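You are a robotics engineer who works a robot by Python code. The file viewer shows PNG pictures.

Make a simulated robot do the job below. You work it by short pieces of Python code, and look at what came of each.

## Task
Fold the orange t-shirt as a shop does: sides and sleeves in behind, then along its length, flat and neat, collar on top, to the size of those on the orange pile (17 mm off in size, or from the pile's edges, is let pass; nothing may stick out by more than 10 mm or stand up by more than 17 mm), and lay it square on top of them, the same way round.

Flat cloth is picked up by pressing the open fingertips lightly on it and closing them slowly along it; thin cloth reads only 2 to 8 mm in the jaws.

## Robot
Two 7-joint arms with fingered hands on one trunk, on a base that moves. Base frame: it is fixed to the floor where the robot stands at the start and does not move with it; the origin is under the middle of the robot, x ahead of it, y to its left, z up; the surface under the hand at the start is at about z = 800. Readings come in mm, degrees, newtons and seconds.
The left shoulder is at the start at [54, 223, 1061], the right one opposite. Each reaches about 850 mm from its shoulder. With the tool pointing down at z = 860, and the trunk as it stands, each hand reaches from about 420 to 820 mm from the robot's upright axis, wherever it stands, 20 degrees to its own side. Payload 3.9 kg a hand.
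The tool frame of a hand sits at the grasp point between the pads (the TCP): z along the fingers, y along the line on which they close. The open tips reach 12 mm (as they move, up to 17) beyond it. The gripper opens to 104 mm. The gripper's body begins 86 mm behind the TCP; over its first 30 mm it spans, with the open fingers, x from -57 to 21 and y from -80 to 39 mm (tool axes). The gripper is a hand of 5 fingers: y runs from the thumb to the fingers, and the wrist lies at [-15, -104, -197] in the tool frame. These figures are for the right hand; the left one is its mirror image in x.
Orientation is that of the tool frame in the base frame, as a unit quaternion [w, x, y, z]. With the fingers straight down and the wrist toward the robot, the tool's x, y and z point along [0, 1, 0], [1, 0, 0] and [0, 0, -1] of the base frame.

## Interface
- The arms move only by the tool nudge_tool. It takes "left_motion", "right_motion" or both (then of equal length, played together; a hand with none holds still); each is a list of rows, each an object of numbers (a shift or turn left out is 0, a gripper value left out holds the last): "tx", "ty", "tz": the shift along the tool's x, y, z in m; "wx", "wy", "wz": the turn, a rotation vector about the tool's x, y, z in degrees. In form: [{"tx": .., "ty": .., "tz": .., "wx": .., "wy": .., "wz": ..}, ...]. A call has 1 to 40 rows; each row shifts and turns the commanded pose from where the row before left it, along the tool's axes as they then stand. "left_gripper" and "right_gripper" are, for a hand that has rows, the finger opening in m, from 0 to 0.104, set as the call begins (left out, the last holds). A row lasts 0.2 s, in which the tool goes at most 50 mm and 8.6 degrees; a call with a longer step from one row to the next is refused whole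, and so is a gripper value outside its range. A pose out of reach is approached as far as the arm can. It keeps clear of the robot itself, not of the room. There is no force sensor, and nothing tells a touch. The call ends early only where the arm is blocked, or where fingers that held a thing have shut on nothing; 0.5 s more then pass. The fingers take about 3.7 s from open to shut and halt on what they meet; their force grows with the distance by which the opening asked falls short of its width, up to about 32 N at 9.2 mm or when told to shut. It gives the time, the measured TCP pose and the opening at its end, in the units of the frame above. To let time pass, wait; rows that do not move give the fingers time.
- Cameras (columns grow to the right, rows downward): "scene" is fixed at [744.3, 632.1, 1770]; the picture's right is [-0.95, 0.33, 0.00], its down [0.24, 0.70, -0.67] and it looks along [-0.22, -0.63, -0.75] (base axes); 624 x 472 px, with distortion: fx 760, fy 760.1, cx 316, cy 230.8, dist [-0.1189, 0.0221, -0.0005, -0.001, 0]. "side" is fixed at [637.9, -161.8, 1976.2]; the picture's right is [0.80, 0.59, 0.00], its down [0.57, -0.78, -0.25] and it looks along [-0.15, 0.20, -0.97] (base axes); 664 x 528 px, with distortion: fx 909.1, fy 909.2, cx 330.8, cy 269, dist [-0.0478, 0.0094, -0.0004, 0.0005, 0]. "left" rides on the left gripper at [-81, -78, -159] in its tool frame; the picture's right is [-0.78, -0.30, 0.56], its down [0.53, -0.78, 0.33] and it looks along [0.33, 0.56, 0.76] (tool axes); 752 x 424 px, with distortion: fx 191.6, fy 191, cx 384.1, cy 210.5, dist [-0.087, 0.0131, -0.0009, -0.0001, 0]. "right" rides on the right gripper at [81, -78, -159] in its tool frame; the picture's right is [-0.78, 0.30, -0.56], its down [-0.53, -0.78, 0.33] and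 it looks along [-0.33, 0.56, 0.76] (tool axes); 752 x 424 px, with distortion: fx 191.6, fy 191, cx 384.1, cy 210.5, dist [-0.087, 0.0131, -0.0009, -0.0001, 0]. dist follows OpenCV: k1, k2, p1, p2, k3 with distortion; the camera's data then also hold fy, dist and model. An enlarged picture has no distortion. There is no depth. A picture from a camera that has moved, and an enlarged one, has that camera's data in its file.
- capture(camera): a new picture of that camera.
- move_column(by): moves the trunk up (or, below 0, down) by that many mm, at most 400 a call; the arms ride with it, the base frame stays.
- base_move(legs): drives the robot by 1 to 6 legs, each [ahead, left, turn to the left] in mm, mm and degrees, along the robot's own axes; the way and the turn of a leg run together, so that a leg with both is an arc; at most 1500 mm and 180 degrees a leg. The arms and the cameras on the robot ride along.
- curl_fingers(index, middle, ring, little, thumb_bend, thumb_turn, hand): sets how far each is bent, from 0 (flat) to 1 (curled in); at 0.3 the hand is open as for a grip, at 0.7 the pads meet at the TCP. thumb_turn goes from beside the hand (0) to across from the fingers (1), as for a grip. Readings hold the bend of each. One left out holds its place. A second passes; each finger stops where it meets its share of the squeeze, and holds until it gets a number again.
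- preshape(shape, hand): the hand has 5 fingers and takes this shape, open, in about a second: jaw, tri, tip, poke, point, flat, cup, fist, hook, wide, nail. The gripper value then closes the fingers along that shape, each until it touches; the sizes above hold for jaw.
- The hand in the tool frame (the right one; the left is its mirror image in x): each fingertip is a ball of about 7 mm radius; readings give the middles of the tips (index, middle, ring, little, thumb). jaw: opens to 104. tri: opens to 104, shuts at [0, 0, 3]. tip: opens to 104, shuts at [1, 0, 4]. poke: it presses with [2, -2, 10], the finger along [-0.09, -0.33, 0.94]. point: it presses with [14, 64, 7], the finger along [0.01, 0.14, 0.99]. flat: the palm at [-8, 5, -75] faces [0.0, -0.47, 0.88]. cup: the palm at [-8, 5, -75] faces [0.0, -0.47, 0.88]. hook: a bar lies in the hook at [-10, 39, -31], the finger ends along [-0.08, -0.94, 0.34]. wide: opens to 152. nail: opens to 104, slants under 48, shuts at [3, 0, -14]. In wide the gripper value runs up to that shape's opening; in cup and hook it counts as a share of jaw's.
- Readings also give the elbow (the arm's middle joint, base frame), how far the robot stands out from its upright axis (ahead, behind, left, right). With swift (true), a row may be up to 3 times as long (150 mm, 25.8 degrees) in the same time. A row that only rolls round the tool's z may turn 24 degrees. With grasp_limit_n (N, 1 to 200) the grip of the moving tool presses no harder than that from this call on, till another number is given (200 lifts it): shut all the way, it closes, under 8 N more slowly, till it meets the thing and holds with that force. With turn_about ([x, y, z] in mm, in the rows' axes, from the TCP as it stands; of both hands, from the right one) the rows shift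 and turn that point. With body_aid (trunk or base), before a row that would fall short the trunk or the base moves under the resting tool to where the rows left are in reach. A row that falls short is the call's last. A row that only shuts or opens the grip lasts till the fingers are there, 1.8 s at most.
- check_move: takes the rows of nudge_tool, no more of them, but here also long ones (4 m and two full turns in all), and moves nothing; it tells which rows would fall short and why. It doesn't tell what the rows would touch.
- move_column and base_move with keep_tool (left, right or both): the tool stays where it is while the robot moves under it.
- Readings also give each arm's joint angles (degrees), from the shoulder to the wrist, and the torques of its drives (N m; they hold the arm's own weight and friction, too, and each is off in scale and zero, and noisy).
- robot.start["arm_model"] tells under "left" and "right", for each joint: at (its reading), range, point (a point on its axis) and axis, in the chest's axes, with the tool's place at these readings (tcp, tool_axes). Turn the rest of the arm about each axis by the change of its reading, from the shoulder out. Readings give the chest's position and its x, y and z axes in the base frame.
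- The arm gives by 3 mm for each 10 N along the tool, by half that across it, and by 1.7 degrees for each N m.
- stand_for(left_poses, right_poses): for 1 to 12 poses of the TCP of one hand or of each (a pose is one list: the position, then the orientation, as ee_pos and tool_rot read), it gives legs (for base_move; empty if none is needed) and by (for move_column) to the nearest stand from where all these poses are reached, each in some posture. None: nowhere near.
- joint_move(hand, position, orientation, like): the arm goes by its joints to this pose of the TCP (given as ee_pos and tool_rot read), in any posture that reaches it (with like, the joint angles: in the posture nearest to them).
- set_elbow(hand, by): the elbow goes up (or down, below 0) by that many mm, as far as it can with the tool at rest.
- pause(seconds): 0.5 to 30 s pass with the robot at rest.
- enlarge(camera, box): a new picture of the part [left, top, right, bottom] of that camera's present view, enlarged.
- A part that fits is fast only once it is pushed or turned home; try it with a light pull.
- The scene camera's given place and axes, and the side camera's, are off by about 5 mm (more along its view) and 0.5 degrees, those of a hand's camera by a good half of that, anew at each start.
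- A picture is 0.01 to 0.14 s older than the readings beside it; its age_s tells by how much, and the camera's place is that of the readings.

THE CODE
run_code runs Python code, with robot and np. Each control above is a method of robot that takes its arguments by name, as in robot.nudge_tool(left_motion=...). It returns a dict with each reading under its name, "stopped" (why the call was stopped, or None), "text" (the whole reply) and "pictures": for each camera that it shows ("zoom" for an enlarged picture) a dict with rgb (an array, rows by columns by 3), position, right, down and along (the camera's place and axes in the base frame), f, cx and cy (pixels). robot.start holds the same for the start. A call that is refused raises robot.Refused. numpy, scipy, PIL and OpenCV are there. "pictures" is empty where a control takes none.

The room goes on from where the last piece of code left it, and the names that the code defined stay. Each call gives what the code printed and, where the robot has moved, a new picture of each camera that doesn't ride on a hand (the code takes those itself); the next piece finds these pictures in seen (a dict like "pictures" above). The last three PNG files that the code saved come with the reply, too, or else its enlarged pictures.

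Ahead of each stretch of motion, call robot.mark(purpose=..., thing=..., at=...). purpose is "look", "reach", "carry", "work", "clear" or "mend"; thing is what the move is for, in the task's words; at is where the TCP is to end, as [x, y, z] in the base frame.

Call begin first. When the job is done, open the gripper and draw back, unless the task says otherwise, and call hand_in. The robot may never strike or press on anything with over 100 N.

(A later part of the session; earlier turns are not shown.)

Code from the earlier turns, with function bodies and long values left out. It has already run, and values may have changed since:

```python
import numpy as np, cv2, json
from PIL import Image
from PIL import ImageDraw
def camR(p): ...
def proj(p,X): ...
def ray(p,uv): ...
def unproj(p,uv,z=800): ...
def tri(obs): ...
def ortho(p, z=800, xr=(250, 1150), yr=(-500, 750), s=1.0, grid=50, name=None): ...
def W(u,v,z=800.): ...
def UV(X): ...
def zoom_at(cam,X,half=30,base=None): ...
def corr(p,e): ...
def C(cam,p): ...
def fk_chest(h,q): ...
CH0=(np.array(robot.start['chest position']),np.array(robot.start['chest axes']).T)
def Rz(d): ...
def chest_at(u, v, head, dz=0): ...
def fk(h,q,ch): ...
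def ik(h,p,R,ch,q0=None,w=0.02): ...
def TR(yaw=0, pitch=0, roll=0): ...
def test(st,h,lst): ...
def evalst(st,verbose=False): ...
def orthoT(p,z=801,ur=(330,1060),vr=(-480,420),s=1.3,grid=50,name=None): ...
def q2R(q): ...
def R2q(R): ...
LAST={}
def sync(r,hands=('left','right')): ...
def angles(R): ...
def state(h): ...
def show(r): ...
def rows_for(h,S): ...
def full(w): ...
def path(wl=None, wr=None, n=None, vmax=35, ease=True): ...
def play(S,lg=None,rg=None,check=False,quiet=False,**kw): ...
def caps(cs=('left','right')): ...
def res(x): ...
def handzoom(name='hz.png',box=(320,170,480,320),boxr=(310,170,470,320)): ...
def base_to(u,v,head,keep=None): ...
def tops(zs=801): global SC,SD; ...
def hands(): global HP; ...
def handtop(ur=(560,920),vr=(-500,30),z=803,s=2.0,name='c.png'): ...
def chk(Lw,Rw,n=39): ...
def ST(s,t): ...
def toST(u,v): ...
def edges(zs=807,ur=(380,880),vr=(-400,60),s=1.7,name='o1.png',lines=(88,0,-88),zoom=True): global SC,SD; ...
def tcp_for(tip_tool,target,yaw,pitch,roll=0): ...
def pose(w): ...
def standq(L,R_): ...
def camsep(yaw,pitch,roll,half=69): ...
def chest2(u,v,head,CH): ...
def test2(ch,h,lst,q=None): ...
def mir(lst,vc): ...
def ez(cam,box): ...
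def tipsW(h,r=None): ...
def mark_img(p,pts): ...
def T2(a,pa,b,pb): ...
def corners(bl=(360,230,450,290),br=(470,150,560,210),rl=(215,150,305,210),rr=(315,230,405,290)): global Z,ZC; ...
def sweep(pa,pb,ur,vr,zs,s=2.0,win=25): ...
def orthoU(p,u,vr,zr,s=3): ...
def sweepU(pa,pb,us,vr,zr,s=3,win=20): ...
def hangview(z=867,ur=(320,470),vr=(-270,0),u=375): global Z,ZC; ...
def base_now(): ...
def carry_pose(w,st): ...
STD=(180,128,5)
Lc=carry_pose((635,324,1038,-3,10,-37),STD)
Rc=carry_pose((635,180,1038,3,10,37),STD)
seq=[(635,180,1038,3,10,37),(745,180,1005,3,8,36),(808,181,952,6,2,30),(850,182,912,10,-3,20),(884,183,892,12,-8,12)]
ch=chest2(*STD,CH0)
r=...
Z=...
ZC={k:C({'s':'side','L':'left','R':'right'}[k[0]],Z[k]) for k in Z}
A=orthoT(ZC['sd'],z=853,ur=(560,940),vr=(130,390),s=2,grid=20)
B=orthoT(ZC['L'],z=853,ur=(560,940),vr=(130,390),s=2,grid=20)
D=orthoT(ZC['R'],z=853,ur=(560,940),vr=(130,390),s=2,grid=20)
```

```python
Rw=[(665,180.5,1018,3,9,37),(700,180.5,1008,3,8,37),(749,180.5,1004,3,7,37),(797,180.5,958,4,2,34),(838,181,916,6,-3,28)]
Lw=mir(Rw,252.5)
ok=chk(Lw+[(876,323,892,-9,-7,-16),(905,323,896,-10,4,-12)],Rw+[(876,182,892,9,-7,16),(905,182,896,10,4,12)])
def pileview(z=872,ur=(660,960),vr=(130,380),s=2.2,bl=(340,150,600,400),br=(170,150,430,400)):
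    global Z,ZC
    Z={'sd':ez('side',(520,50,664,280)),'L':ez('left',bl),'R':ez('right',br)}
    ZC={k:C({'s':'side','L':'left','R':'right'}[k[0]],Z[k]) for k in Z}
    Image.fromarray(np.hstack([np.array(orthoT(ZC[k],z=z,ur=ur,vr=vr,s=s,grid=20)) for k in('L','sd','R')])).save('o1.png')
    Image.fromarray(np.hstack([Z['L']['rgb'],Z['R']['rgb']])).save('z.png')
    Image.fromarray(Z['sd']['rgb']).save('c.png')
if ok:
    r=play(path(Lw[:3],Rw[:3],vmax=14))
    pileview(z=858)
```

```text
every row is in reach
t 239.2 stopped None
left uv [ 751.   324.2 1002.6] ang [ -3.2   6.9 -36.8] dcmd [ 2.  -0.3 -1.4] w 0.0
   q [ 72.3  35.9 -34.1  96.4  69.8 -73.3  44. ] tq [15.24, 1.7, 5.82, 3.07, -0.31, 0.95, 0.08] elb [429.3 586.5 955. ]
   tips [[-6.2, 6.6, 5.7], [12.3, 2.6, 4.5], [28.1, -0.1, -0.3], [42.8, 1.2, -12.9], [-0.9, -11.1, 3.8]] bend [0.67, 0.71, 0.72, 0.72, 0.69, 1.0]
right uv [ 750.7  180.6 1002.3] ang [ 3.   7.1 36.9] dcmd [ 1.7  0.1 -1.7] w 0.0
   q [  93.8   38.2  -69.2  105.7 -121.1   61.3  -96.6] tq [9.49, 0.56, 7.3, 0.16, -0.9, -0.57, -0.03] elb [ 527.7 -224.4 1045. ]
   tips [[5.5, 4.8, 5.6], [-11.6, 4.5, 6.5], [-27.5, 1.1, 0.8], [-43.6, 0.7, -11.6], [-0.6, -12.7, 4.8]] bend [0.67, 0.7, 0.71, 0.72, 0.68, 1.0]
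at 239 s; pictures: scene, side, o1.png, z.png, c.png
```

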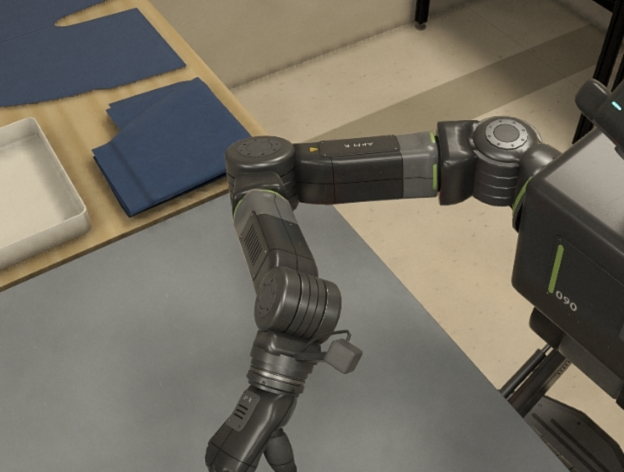

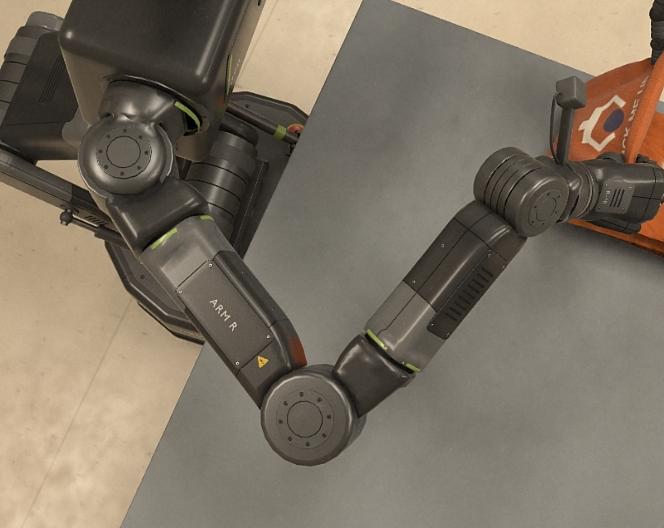

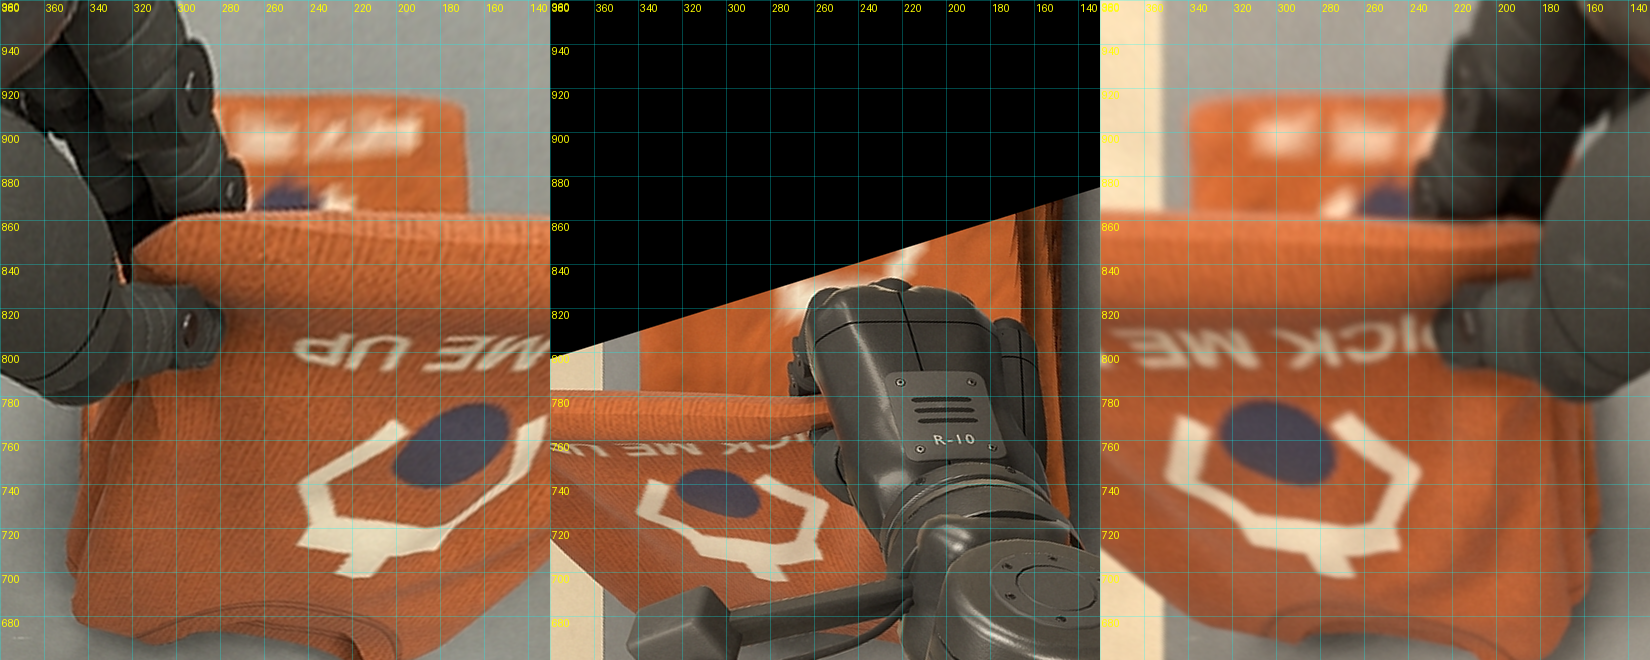

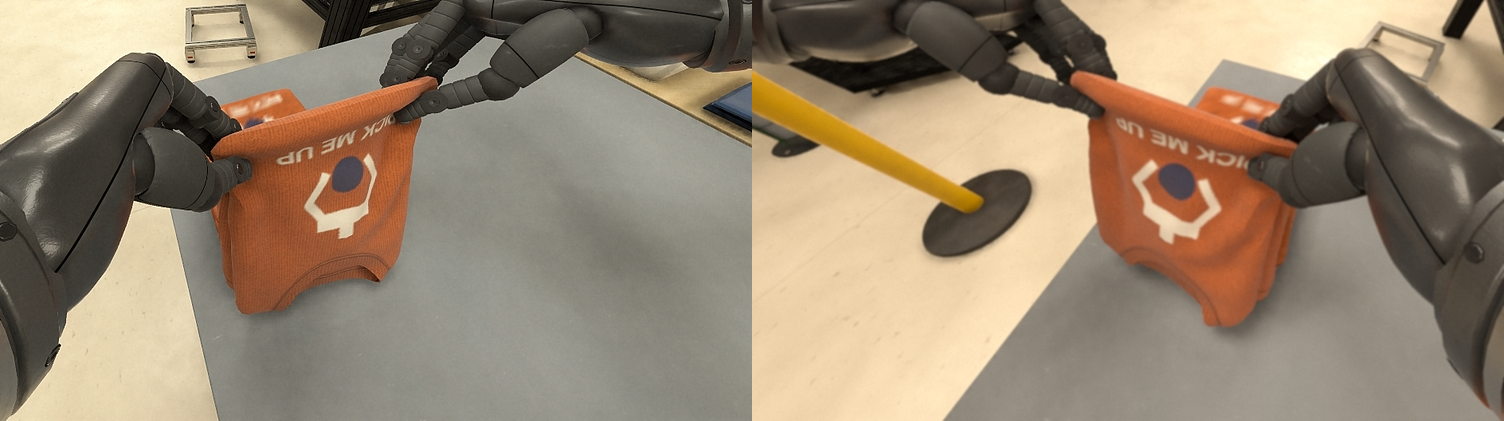

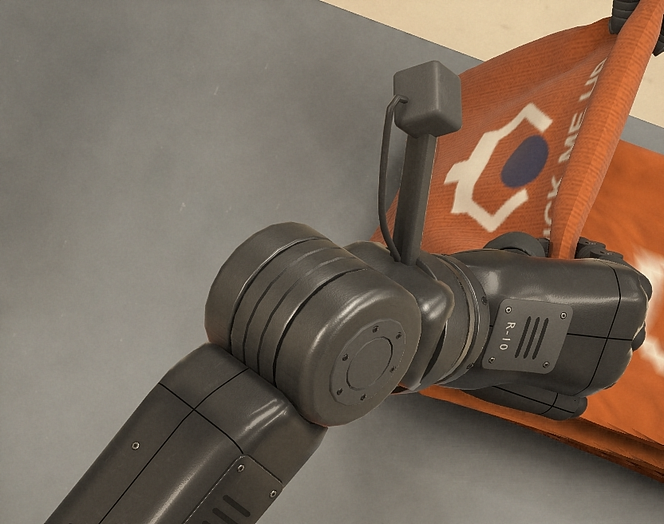

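```python
Rw=[(800,180.5,964,4,2,35),(843,181,920,6,-3,29)]; Lw=mir(Rw,252.5)
r=play(path(Lw,Rw,vmax=13))
pileview(z=872,ur=(640,940),bl=(340,150,640,424),br=(130,150,430,424))
```

```text
t 242.5 stopped None
left uv [845.2 323.3 918.8] ang [ -6.   -3.1 -29.1] dcmd [ 2.2 -0.7 -1.2] w 0.0
   q [ 81.   21.1 -42.4  60.5  68.  -73.6  24. ] tq [17.81, 1.39, 4.38, 4.84, -0.01, 0.84, 0.15] elb [486.3 514.5 980. ]
   tips [[-6.2, 6.6, 5.7], [12.3, 2.6, 4.5], [28.1, -0.1, -0.3], [42.8, 1.2, -12.9], [-0.9, -11.1, 3.8]] bend [0.67, 0.71, 0.72, 0.72, 0.69, 1.0]
right uv [844.7 180.6 918.6] ang [ 6.  -3.  29.2] dcmd [ 1.7 -0.4 -1.4] w 0.0
   q [  92.6   25.4  -73.3   72.6 -108.2   58.9 -122.8] tq [11.76, 0.62, 6.58, 1.63, -0.54, -0.75, -0.06] elb [ 555.8 -157.1 1034. ]
   tips [[5.5, 4.8, 5.6], [-11.6, 4.5, 6.5], [-27.5, 1.1, 0.8], [-43.6, 0.7, -11.6], [-0.6, -12.7, 4.8]] bend [0.67, 0.7, 0.71, 0.72, 0.69, 1.0]
at 243 s; pictures: scene, side, o1.png, z.png, c.png
```

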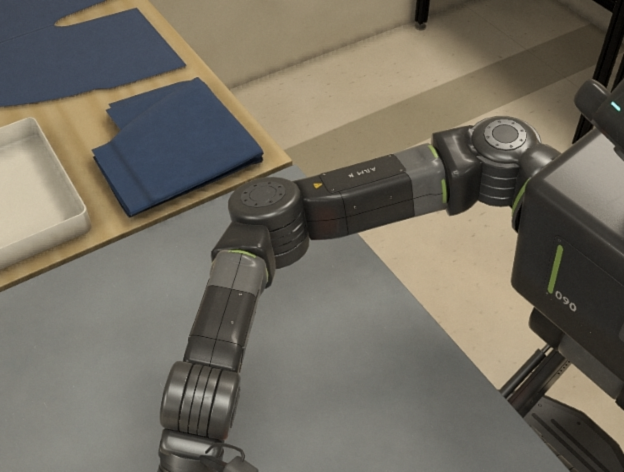

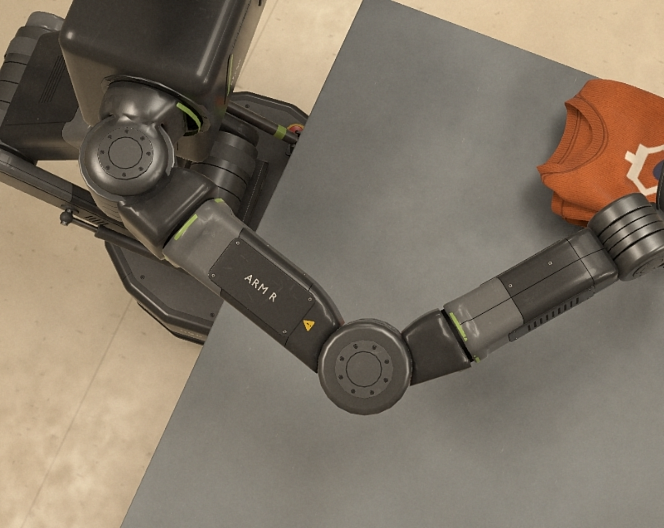

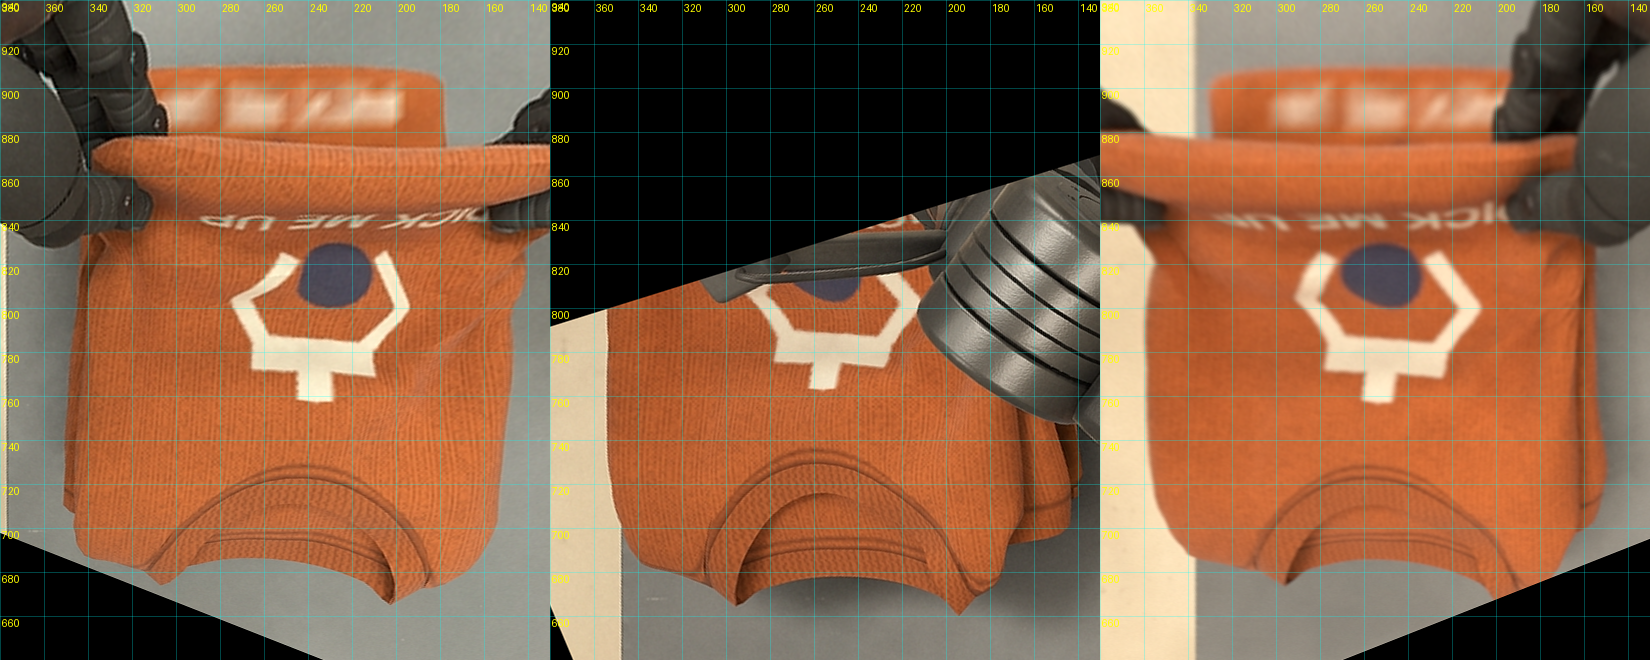

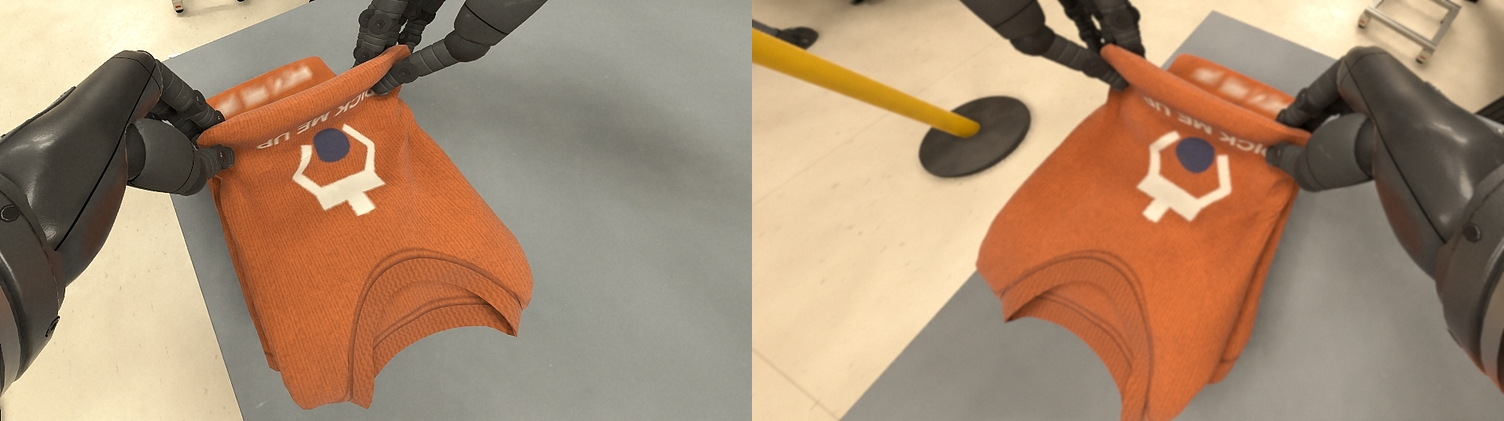

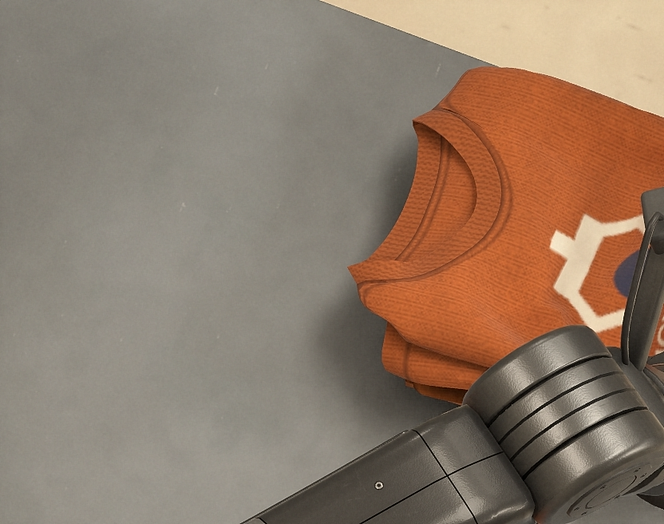

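```python
Rw=[(866,181.5,910,7,-5,25),(878,182,898,8,-7,19)]; Lw=mir(Rw,252.5)
if chk(Lw,Rw):
    r=play(path(Lw,Rw,vmax=9))
    pileview(z=872,ur=(660,960),bl=(340,150,680,424),br=(90,150,430,424))
```

```text
every row is in reach
t 245.6 stopped None
left uv [879.9 322.8 896.6] ang [ -7.8  -7.1 -19. ] dcmd [ 1.9 -0.2 -1.4] w 0.0
   q [ 89.8  10.7 -47.5  37.4  64.2 -73.5  11.5] tq [19.08, 0.64, 3.12, 4.91, -0.11, 0.56, 0.11] elb [ 515.1  457.5 1023. ]
   tips [[-6.6, 5.6, 4.7], [12.3, 2.6, 4.5], [28.1, -0.1, -0.3], [42.8, 1.2, -12.9], [-0.9, -11.1, 3.8]] bend [0.68, 0.71, 0.72, 0.72, 0.69, 1.0]
right uv [879.5 182.1 896.5] ang [ 7.8 -7.3 19.3] dcmd [ 1.5  0.1 -1.5] w 0.0
   q [  96.1   13.7  -75.9   50.6 -104.6   64.3 -138.3] tq [12.78, 0.69, 5.05, 1.28, -0.43, -0.45, -0.18] elb [ 568.4  -90.2 1051. ]
   tips [[5.5, 4.8, 5.6], [-11.6, 4.5, 6.5], [-27.5, 1.1, 0.8], [-43.6, 0.7, -11.6], [-0.6, -12.7, 4.8]] bend [0.67, 0.7, 0.71, 0.72, 0.69, 1.0]
at 247 s; pictures: scene, side, o1.png, z.png, c.png
```

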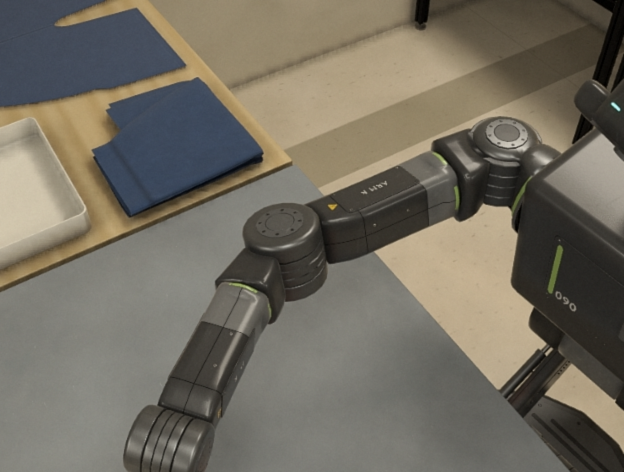

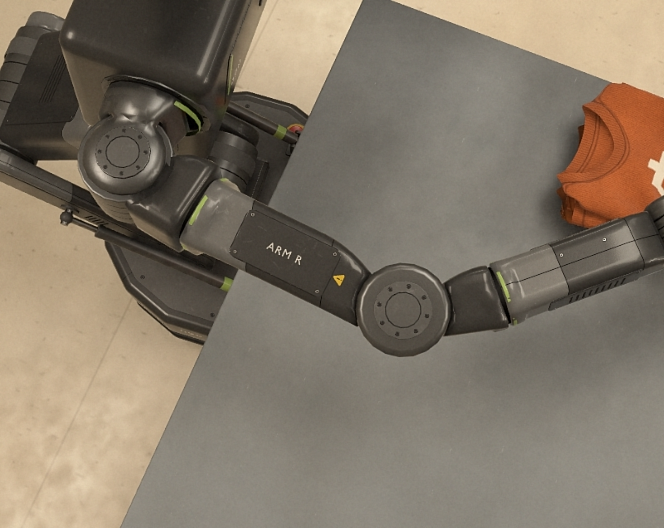

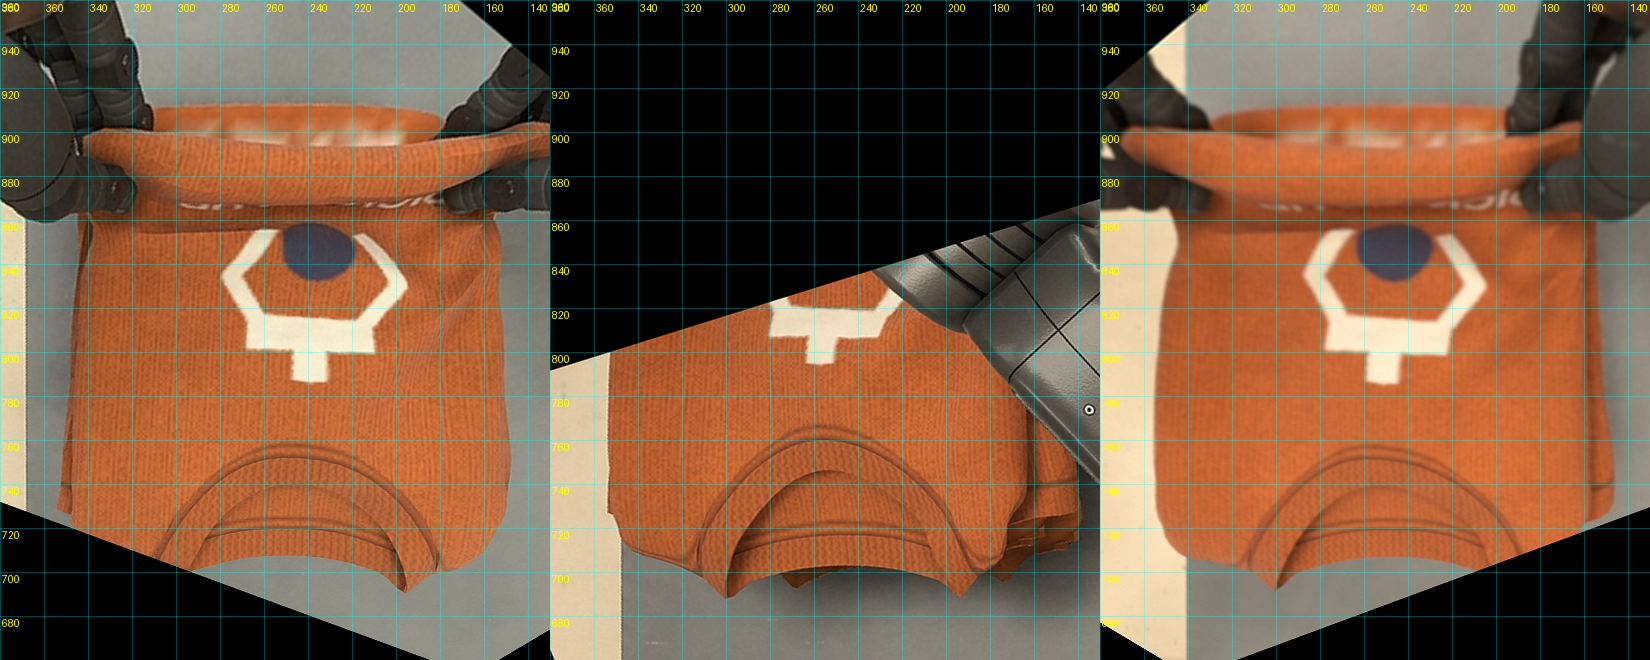

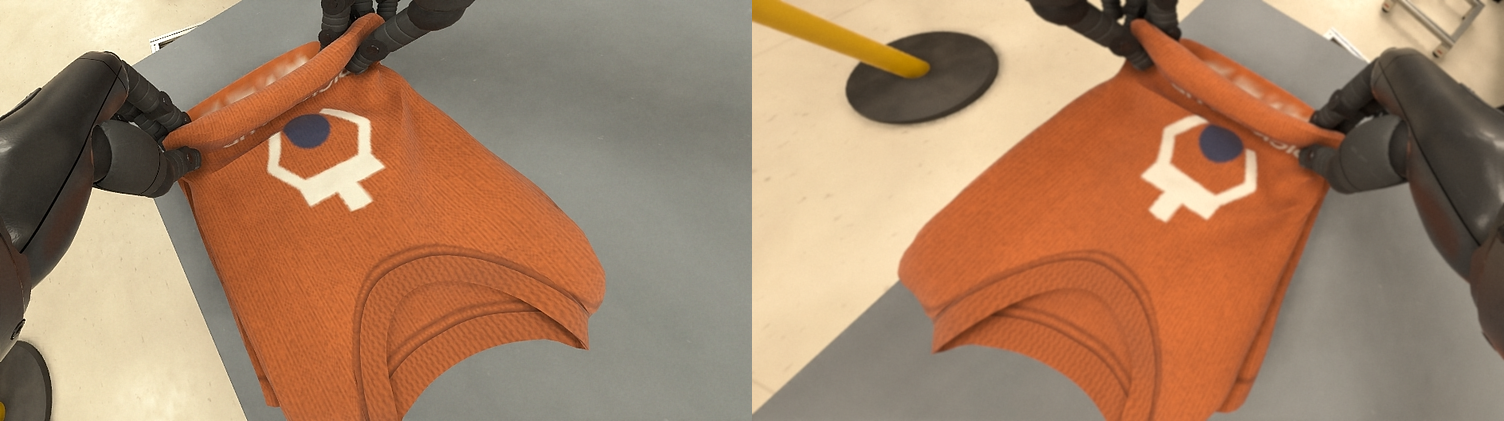

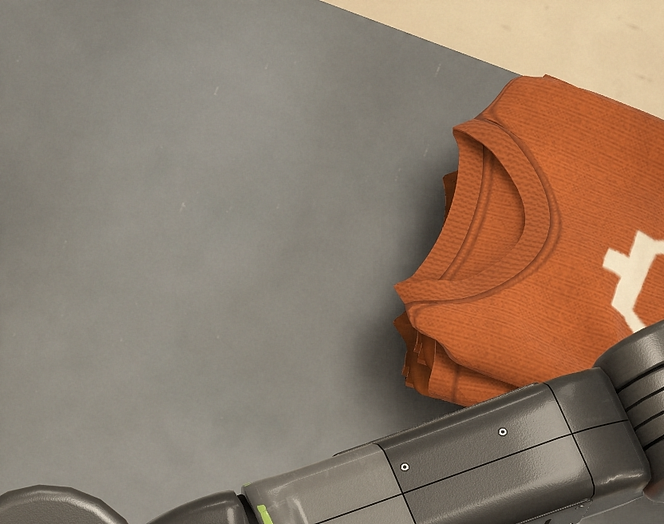

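```python
def hmap(pa,pb,ur,vr,zs,s=2.5,win=22,name='c.png',lo=855,hi=905,qmin=0.35):
    sc=[]
    hp=lambda X:cv2.GaussianBlur(X,(0,0),1.3)-cv2.GaussianBlur(X,(0,0),5)
    g=lambda X:cv2.GaussianBlur(X,(0,0),win/2)
    for z in zs:
        A=hp(np.array(orthoT(pa,z=z,ur=ur,vr=vr,s=s,grid=0)).astype(np.float32).mean(2)); B=hp(np.array(orthoT(pb,z=z,ur=ur,vr=vr,s=s,grid=0)).astype(np.float32).mean(2))
        sc.append(g(A*B)/np.sqrt(g(A*A)*g(B*B)+1e-6))
    sc=np.array(sc); H=np.array(zs)[sc.argmax(0)]; Q=sc.max(0)
    col=cv2.applyColorMap(np.clip((H-lo)/(hi-lo)*255,0,255).astype(np.uint8),cv2.COLORMAP_TURBO)[...,::-1].copy(); col[Q<qmin]=60
    I=Image.fromarray(col); d=ImageDraw.Draw(I)
    for u in range(int(ur[0])+10,int(ur[1]),20):
        for v in range(int(vr[0])+10,int(vr[1]),20):
            i,j=int((ur[1]-u)*s),int((vr[1]-v)*s)
            if Q[i,j]>qmin: d.text((j-8,i-5),'%d'%(H[i,j]-800),fill=(255,255,255))
    for u in range(int(ur[0])+10,int(ur[1]),20): d.text((0,(ur[1]-u)*s-5),str(u),fill=(255,255,0))
    for v in range(int(vr[0])+10,int(vr[1]),20): d.text(((vr[1]-v)*s-8,0),str(v),fill=(255,255,0))
    if name: I.save(name)
    return H,Q,I
def mosaic(cam,boxes,z,ur,vr,s): pass
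la=C('left',ez('left',(400,230,660,424))); ra=C('right',ez('right',(130,230,380,424))); sd=C('side',ez('side',(545,65,664,245)))
H1,Q1,I1=hmap(la,ra,(680,880),(130,370),np.arange(850,912,1.0),s=3,name=None)
H2,Q2,I2=hmap(la,sd,(680,880),(130,370),np.arange(850,912,1.0),s=3,name=None)
Image.fromarray(np.hstack([np.array(I1),np.array(I2)])).save('c.png')
a=ez('side',(548,150,618,235)); b=ez('right',(280,330,400,424)); c=ez('left',(560,270,660,370)); d=ez('left',(400,330,520,424))
I=Image.new('RGB',(1504,950)); I.paste(Image.fromarray(a['rgb']),(0,0)); I.paste(Image.fromarray(b['rgb']),(752,0)); I.paste(Image.fromarray(c['rgb']),(0,528)); I.paste(Image.fromarray(d['rgb']),(752,528)); I.save('z.png')
```

```text
at 247 s; pictures: c.png, z.png
```

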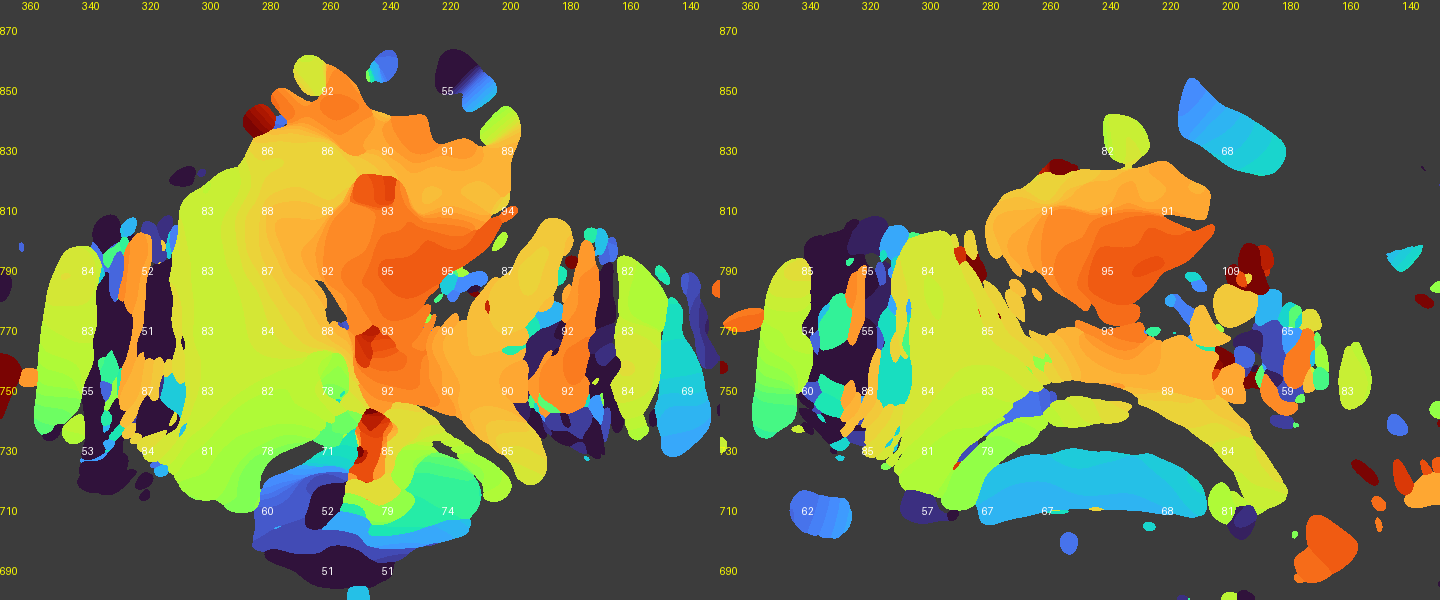

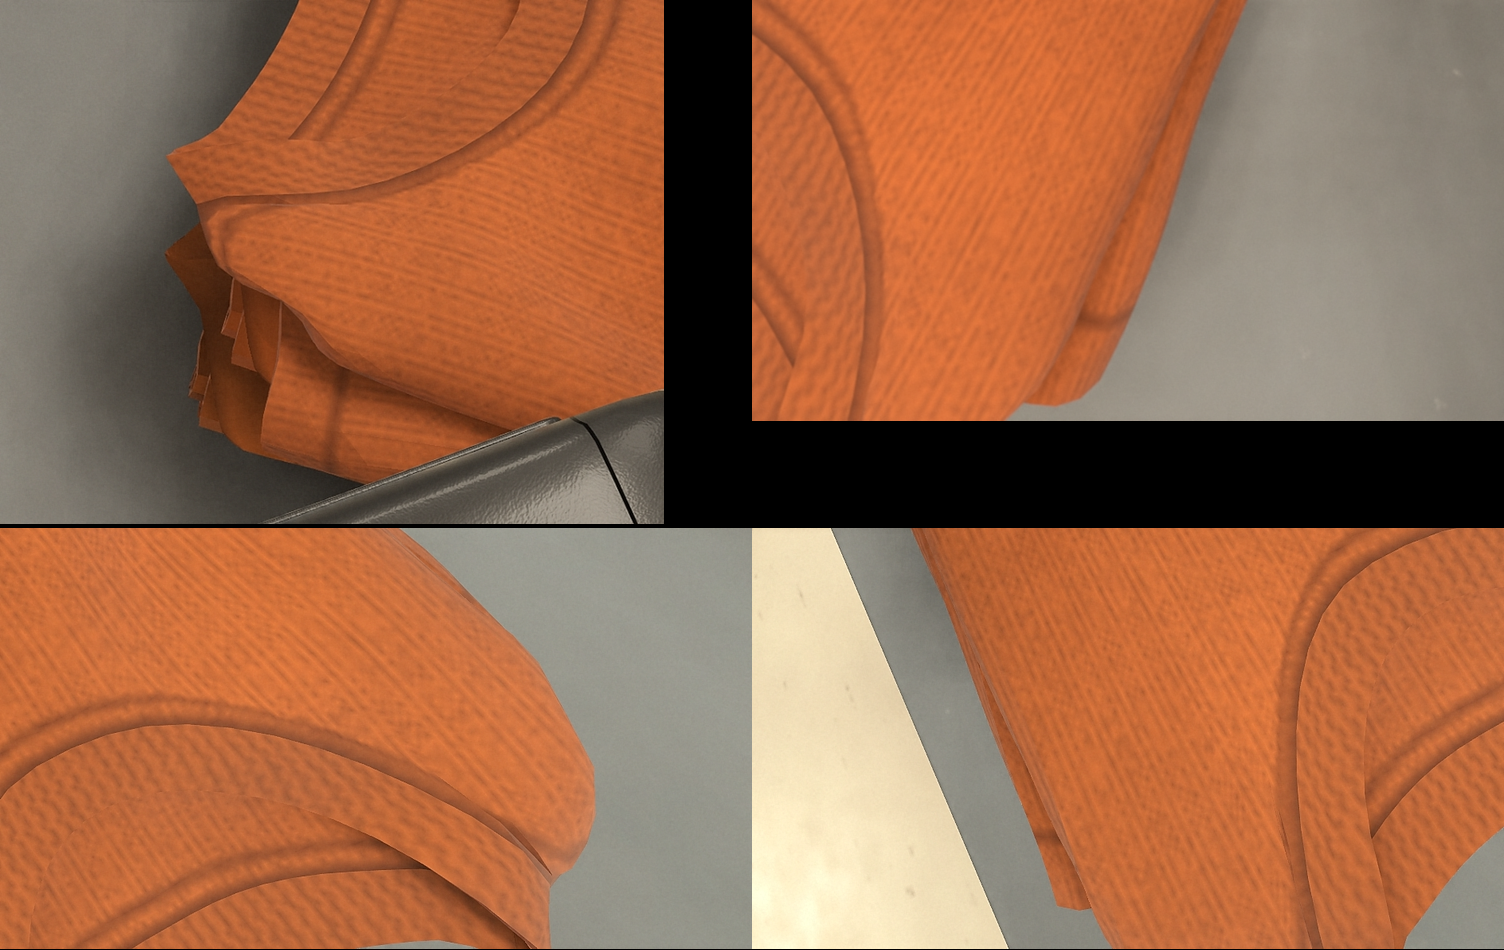

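```python
ST2=(-15,-110,0); ch=chest2(*ST2,CH0)
seq=[(800,-181,1015,5,22,22),(740,-181,985,6,22,20),(600,-181,840,12,22,10),(757,-180,830,15,2,8),(600,-180,990,15,5,8),(390,-180,835,25,0,8),(420,-190,818,60,0,0),(775,-175,813,15,0,8)]
test2(ch,'right',seq,q=[100,20,-70,60,-105,65,-140])
Rw=[(850,181.5,935,7,-2,21),(800,181,1000,5,6,24),(765,181,1050,5,10,25),(765,181,1082,5,12,25)]; Lw=mir(Rw,252.5)
chk(Lw,Rw)
```

```text
right (800, -181, 1015, 5, 22, 22) err 0.0 [ 100.   11.  -67.   35. -105.   41. -161.] elbow [ 364. -375. 1075.]
right (740, -181, 985, 6, 22, 20) err 0.0 [  93.   24.  -69.   66. -121.   45. -138.] elbow [ 345. -449. 1039.]
right (600, -181, 840, 12, 22, 10) err 0.0 [  72.   38.  -70.  104. -153.   54. -117.] elbow [ 284. -518.  945.]
right (757, -180, 830, 15, 2, 8) err 5.9 [  95.    6.  -90.   28.  -91.   46. -169.] elbow [ 366. -345. 1038.]
right (600, -180, 990, 15, 5, 8) err 0.0 [ 112.   33.  -88.   90. -104.   63. -131.] elbow [ 318. -494. 1125.]
right (390, -180, 835, 25, 0, 8) err 0.0 [  96.   48.  -94.  134. -128.   64. -108.] elbow [ 274. -562. 1048.]
right (420, -190, 818, 60, 0, 0) err 0.1 [  99.   49.  -99.  121. -105.   46. -163.] elbow [ 269. -567. 1057.]
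right (775, -175, 813, 15, 0, 8) err 20.7 [  94.    2.  -92.   22.  -90.   43. -169.] elbow [ 366. -323. 1031.]
every row is in reach
at 247 s; pictures: scene, side
```

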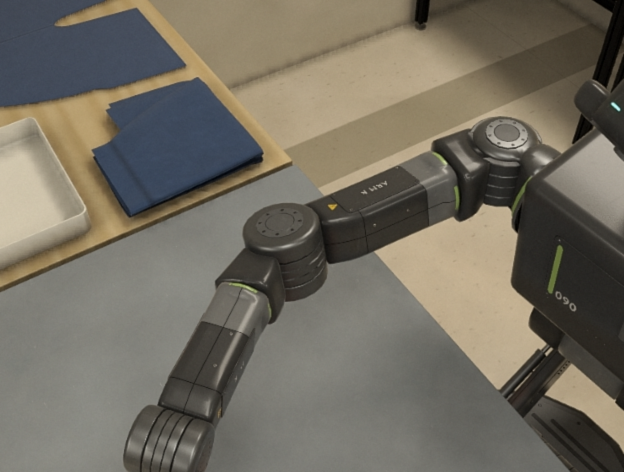

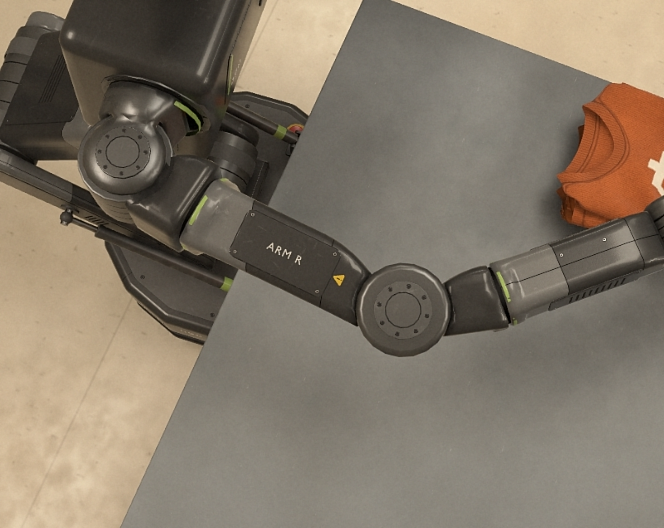

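```python
robot.mark(purpose='mend',thing='orange t-shirt: take it back to the table to refold',at=W(600,-40,840).tolist())
r=play(path(Lw,Rw,vmax=22),quiet=True)
if not r['stopped']:
    r=base_to(28,-110,0); print(base_now())
    hands()
```

```text
t 253.0 stopped None
left uv [ 628.1    0.6 1081.8] ang [-10.5  11.9 -25.1] dcmd [0. 0. 0.] w 0.0
   q [ 87.   31.4 -37.8  91.2  65.  -82.   40.8] tq [15.47, 0.7, 5.4, 2.21, -0.38, 0.98, 0.04] elb [ 352.6  272.7 1018. ]
   tips [[-7.5, 5.5, 4.6], [12.3, 2.6, 4.5], [28.1, -0.1, -0.3], [42.8, 1.2, -12.9], [-0.9, -11.1, 3.8]] bend [0.67, 0.71, 0.72, 0.72, 0.69, 1.0]
right uv [ 614.8 -141.4 1081.4] ang [-0.8 11.8 25.2] dcmd [0. 0. 0.] w 0.0
   q [ 107.6   31.6  -71.    96.8 -116.1   71.8 -105.8] tq [10.26, -0.02, 6.68, -1.45, -0.88, -0.68, -0.15] elb [ 353.8 -488.7 1112. ]
   tips [[5.5, 4.8, 5.6], [-11.6, 4.5, 6.5], [-27.5, 1.1, 0.8], [-43.6, 0.7, -11.6], [-0.1, -11.1, 3.2]] bend [0.67, 0.7, 0.71, 0.72, 0.69, 1.0]
base [38.6, -103.2, 12.8] chest [56.5, -100.6, 1066.9] moved {'left': array([-136.9, -323.4,   -0.2,   -5.5,   -0.1,   -0.1]), 'right': array([-150.2, -322.4,   -0.6,   -5.8,   -0.2,    0.2])}
(np.float64(14.014335855484315), np.float64(-109.28768636278146), -0.3999999999999986)
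at 254 s; pictures: scene, side, h.png
```

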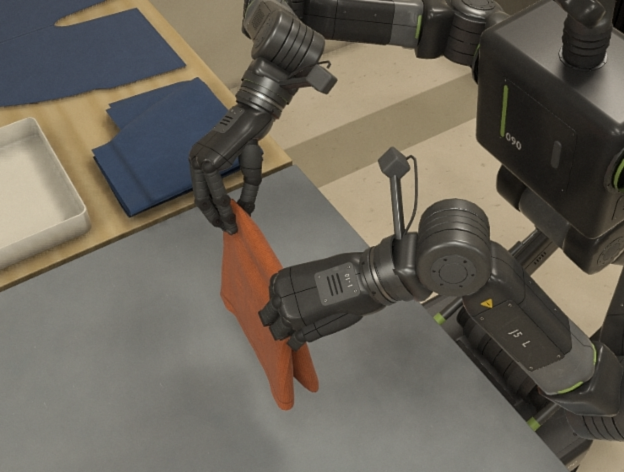

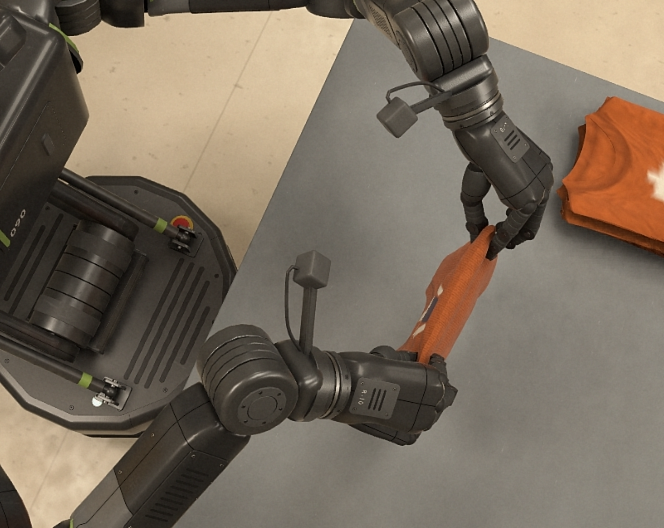

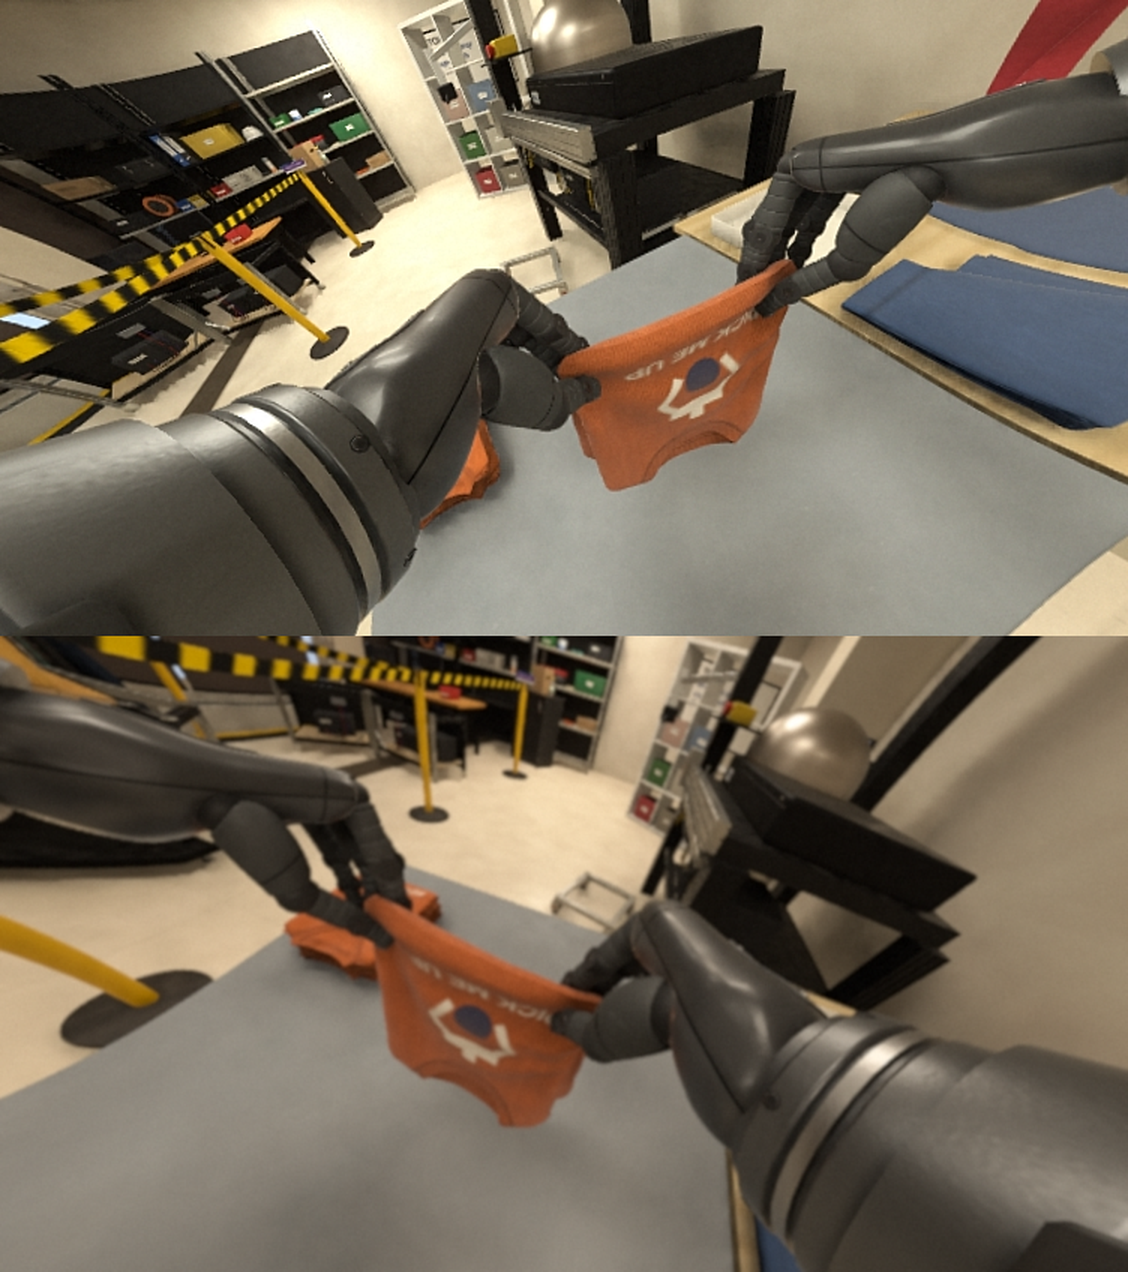

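```python
Z={'L':ez('left',(380,230,530,340)),'R':ez('right',(245,230,395,340)),'sc':ez('scene',(200,270,350,420))}
ZC={k:C({'s':'scene','L':'left','R':'right'}[k[0]],Z[k]) for k in Z}
I=Image.new('RGB',(1504,900)); I.paste(Image.fromarray(Z['L']['rgb']),(0,0)); I.paste(Image.fromarray(Z['R']['rgb']),(752,0)); I.paste(Image.fromarray(Z['sc']['rgb']),(0,425)); I.save('z.png')
```

```text
at 254 s; pictures: z.png
```

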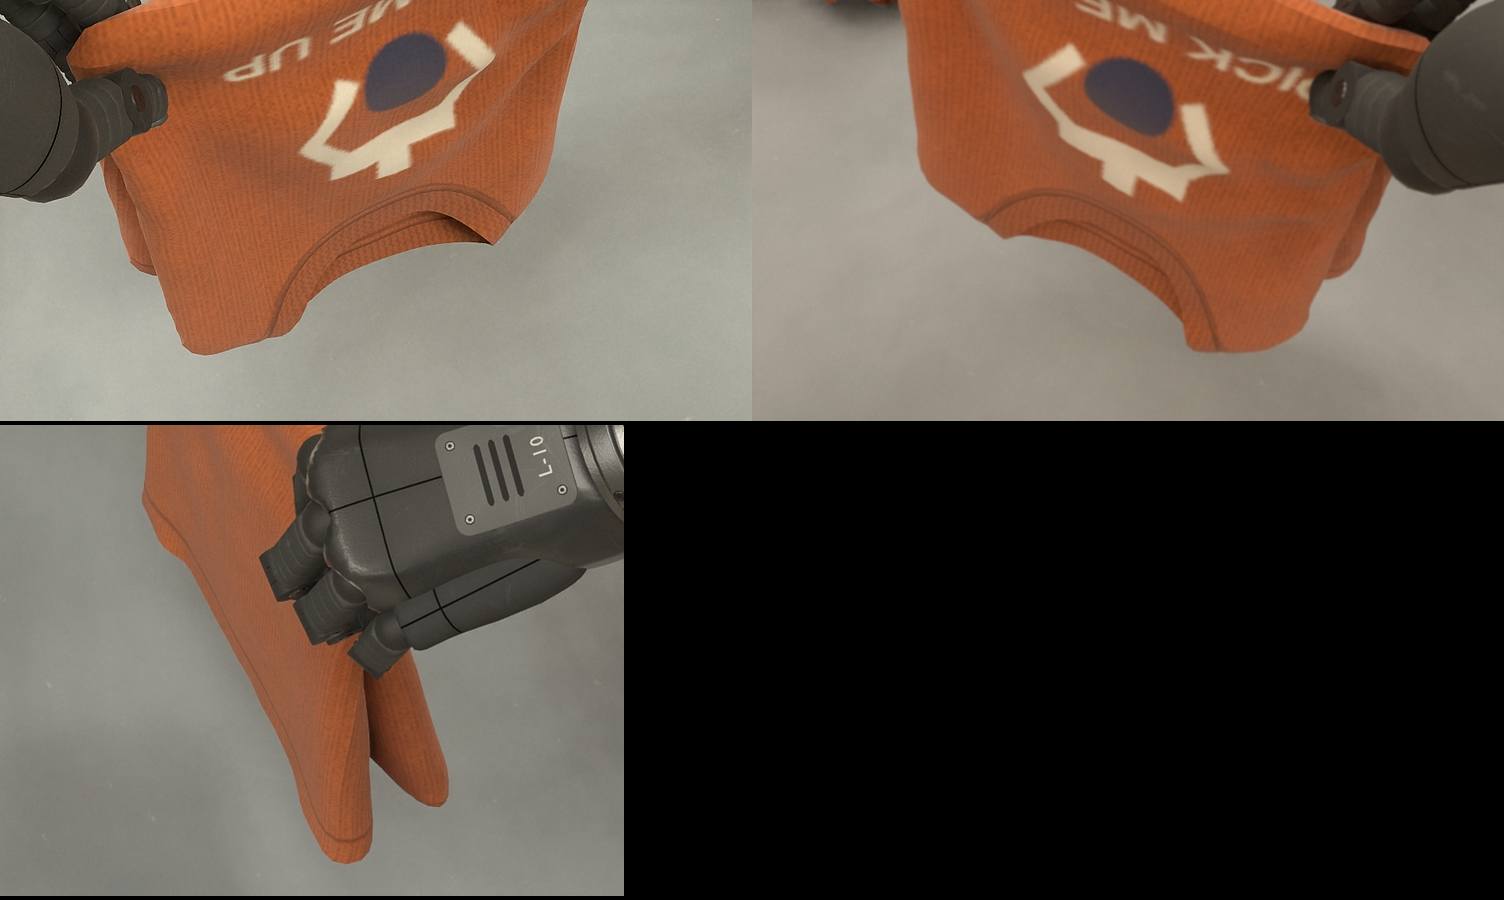

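```python
for n,a,b in[('Lneck',(291,333),(1004-752,238)),('Rneck',(493,245),(1189-752,349)),('Lsh',(190,352),(925-752,178))]:
    print(n,T2(ZC['L'],a,ZC['R'],b))
Rw=[(740,-170,1050,6,20,22),(835,-181,1012,6,28,18),(830,-181,990,6,28,18),(770,-181,975,6,28,18),(700,-181,925,8,24,16),(615,-181,838,12,22,10)]; Lw=mir(Rw,-110)
chk(Lw,Rw)
```

```text
Lneck (array([586.6, -17.9, 891.7]), array([-0.6, -1.3]), array([-0.8,  1.2]))
Rneck (array([ 570.5, -116.9,  896.9]), array([0.5, 0.7]), array([ 0.3, -0.7]))
Lsh (array([598. ,  26.4, 900.9]), array([1.2, 2.9]), array([ 1.8, -2.4]))
every row is in reach
at 254 s; pictures: scene, side
```

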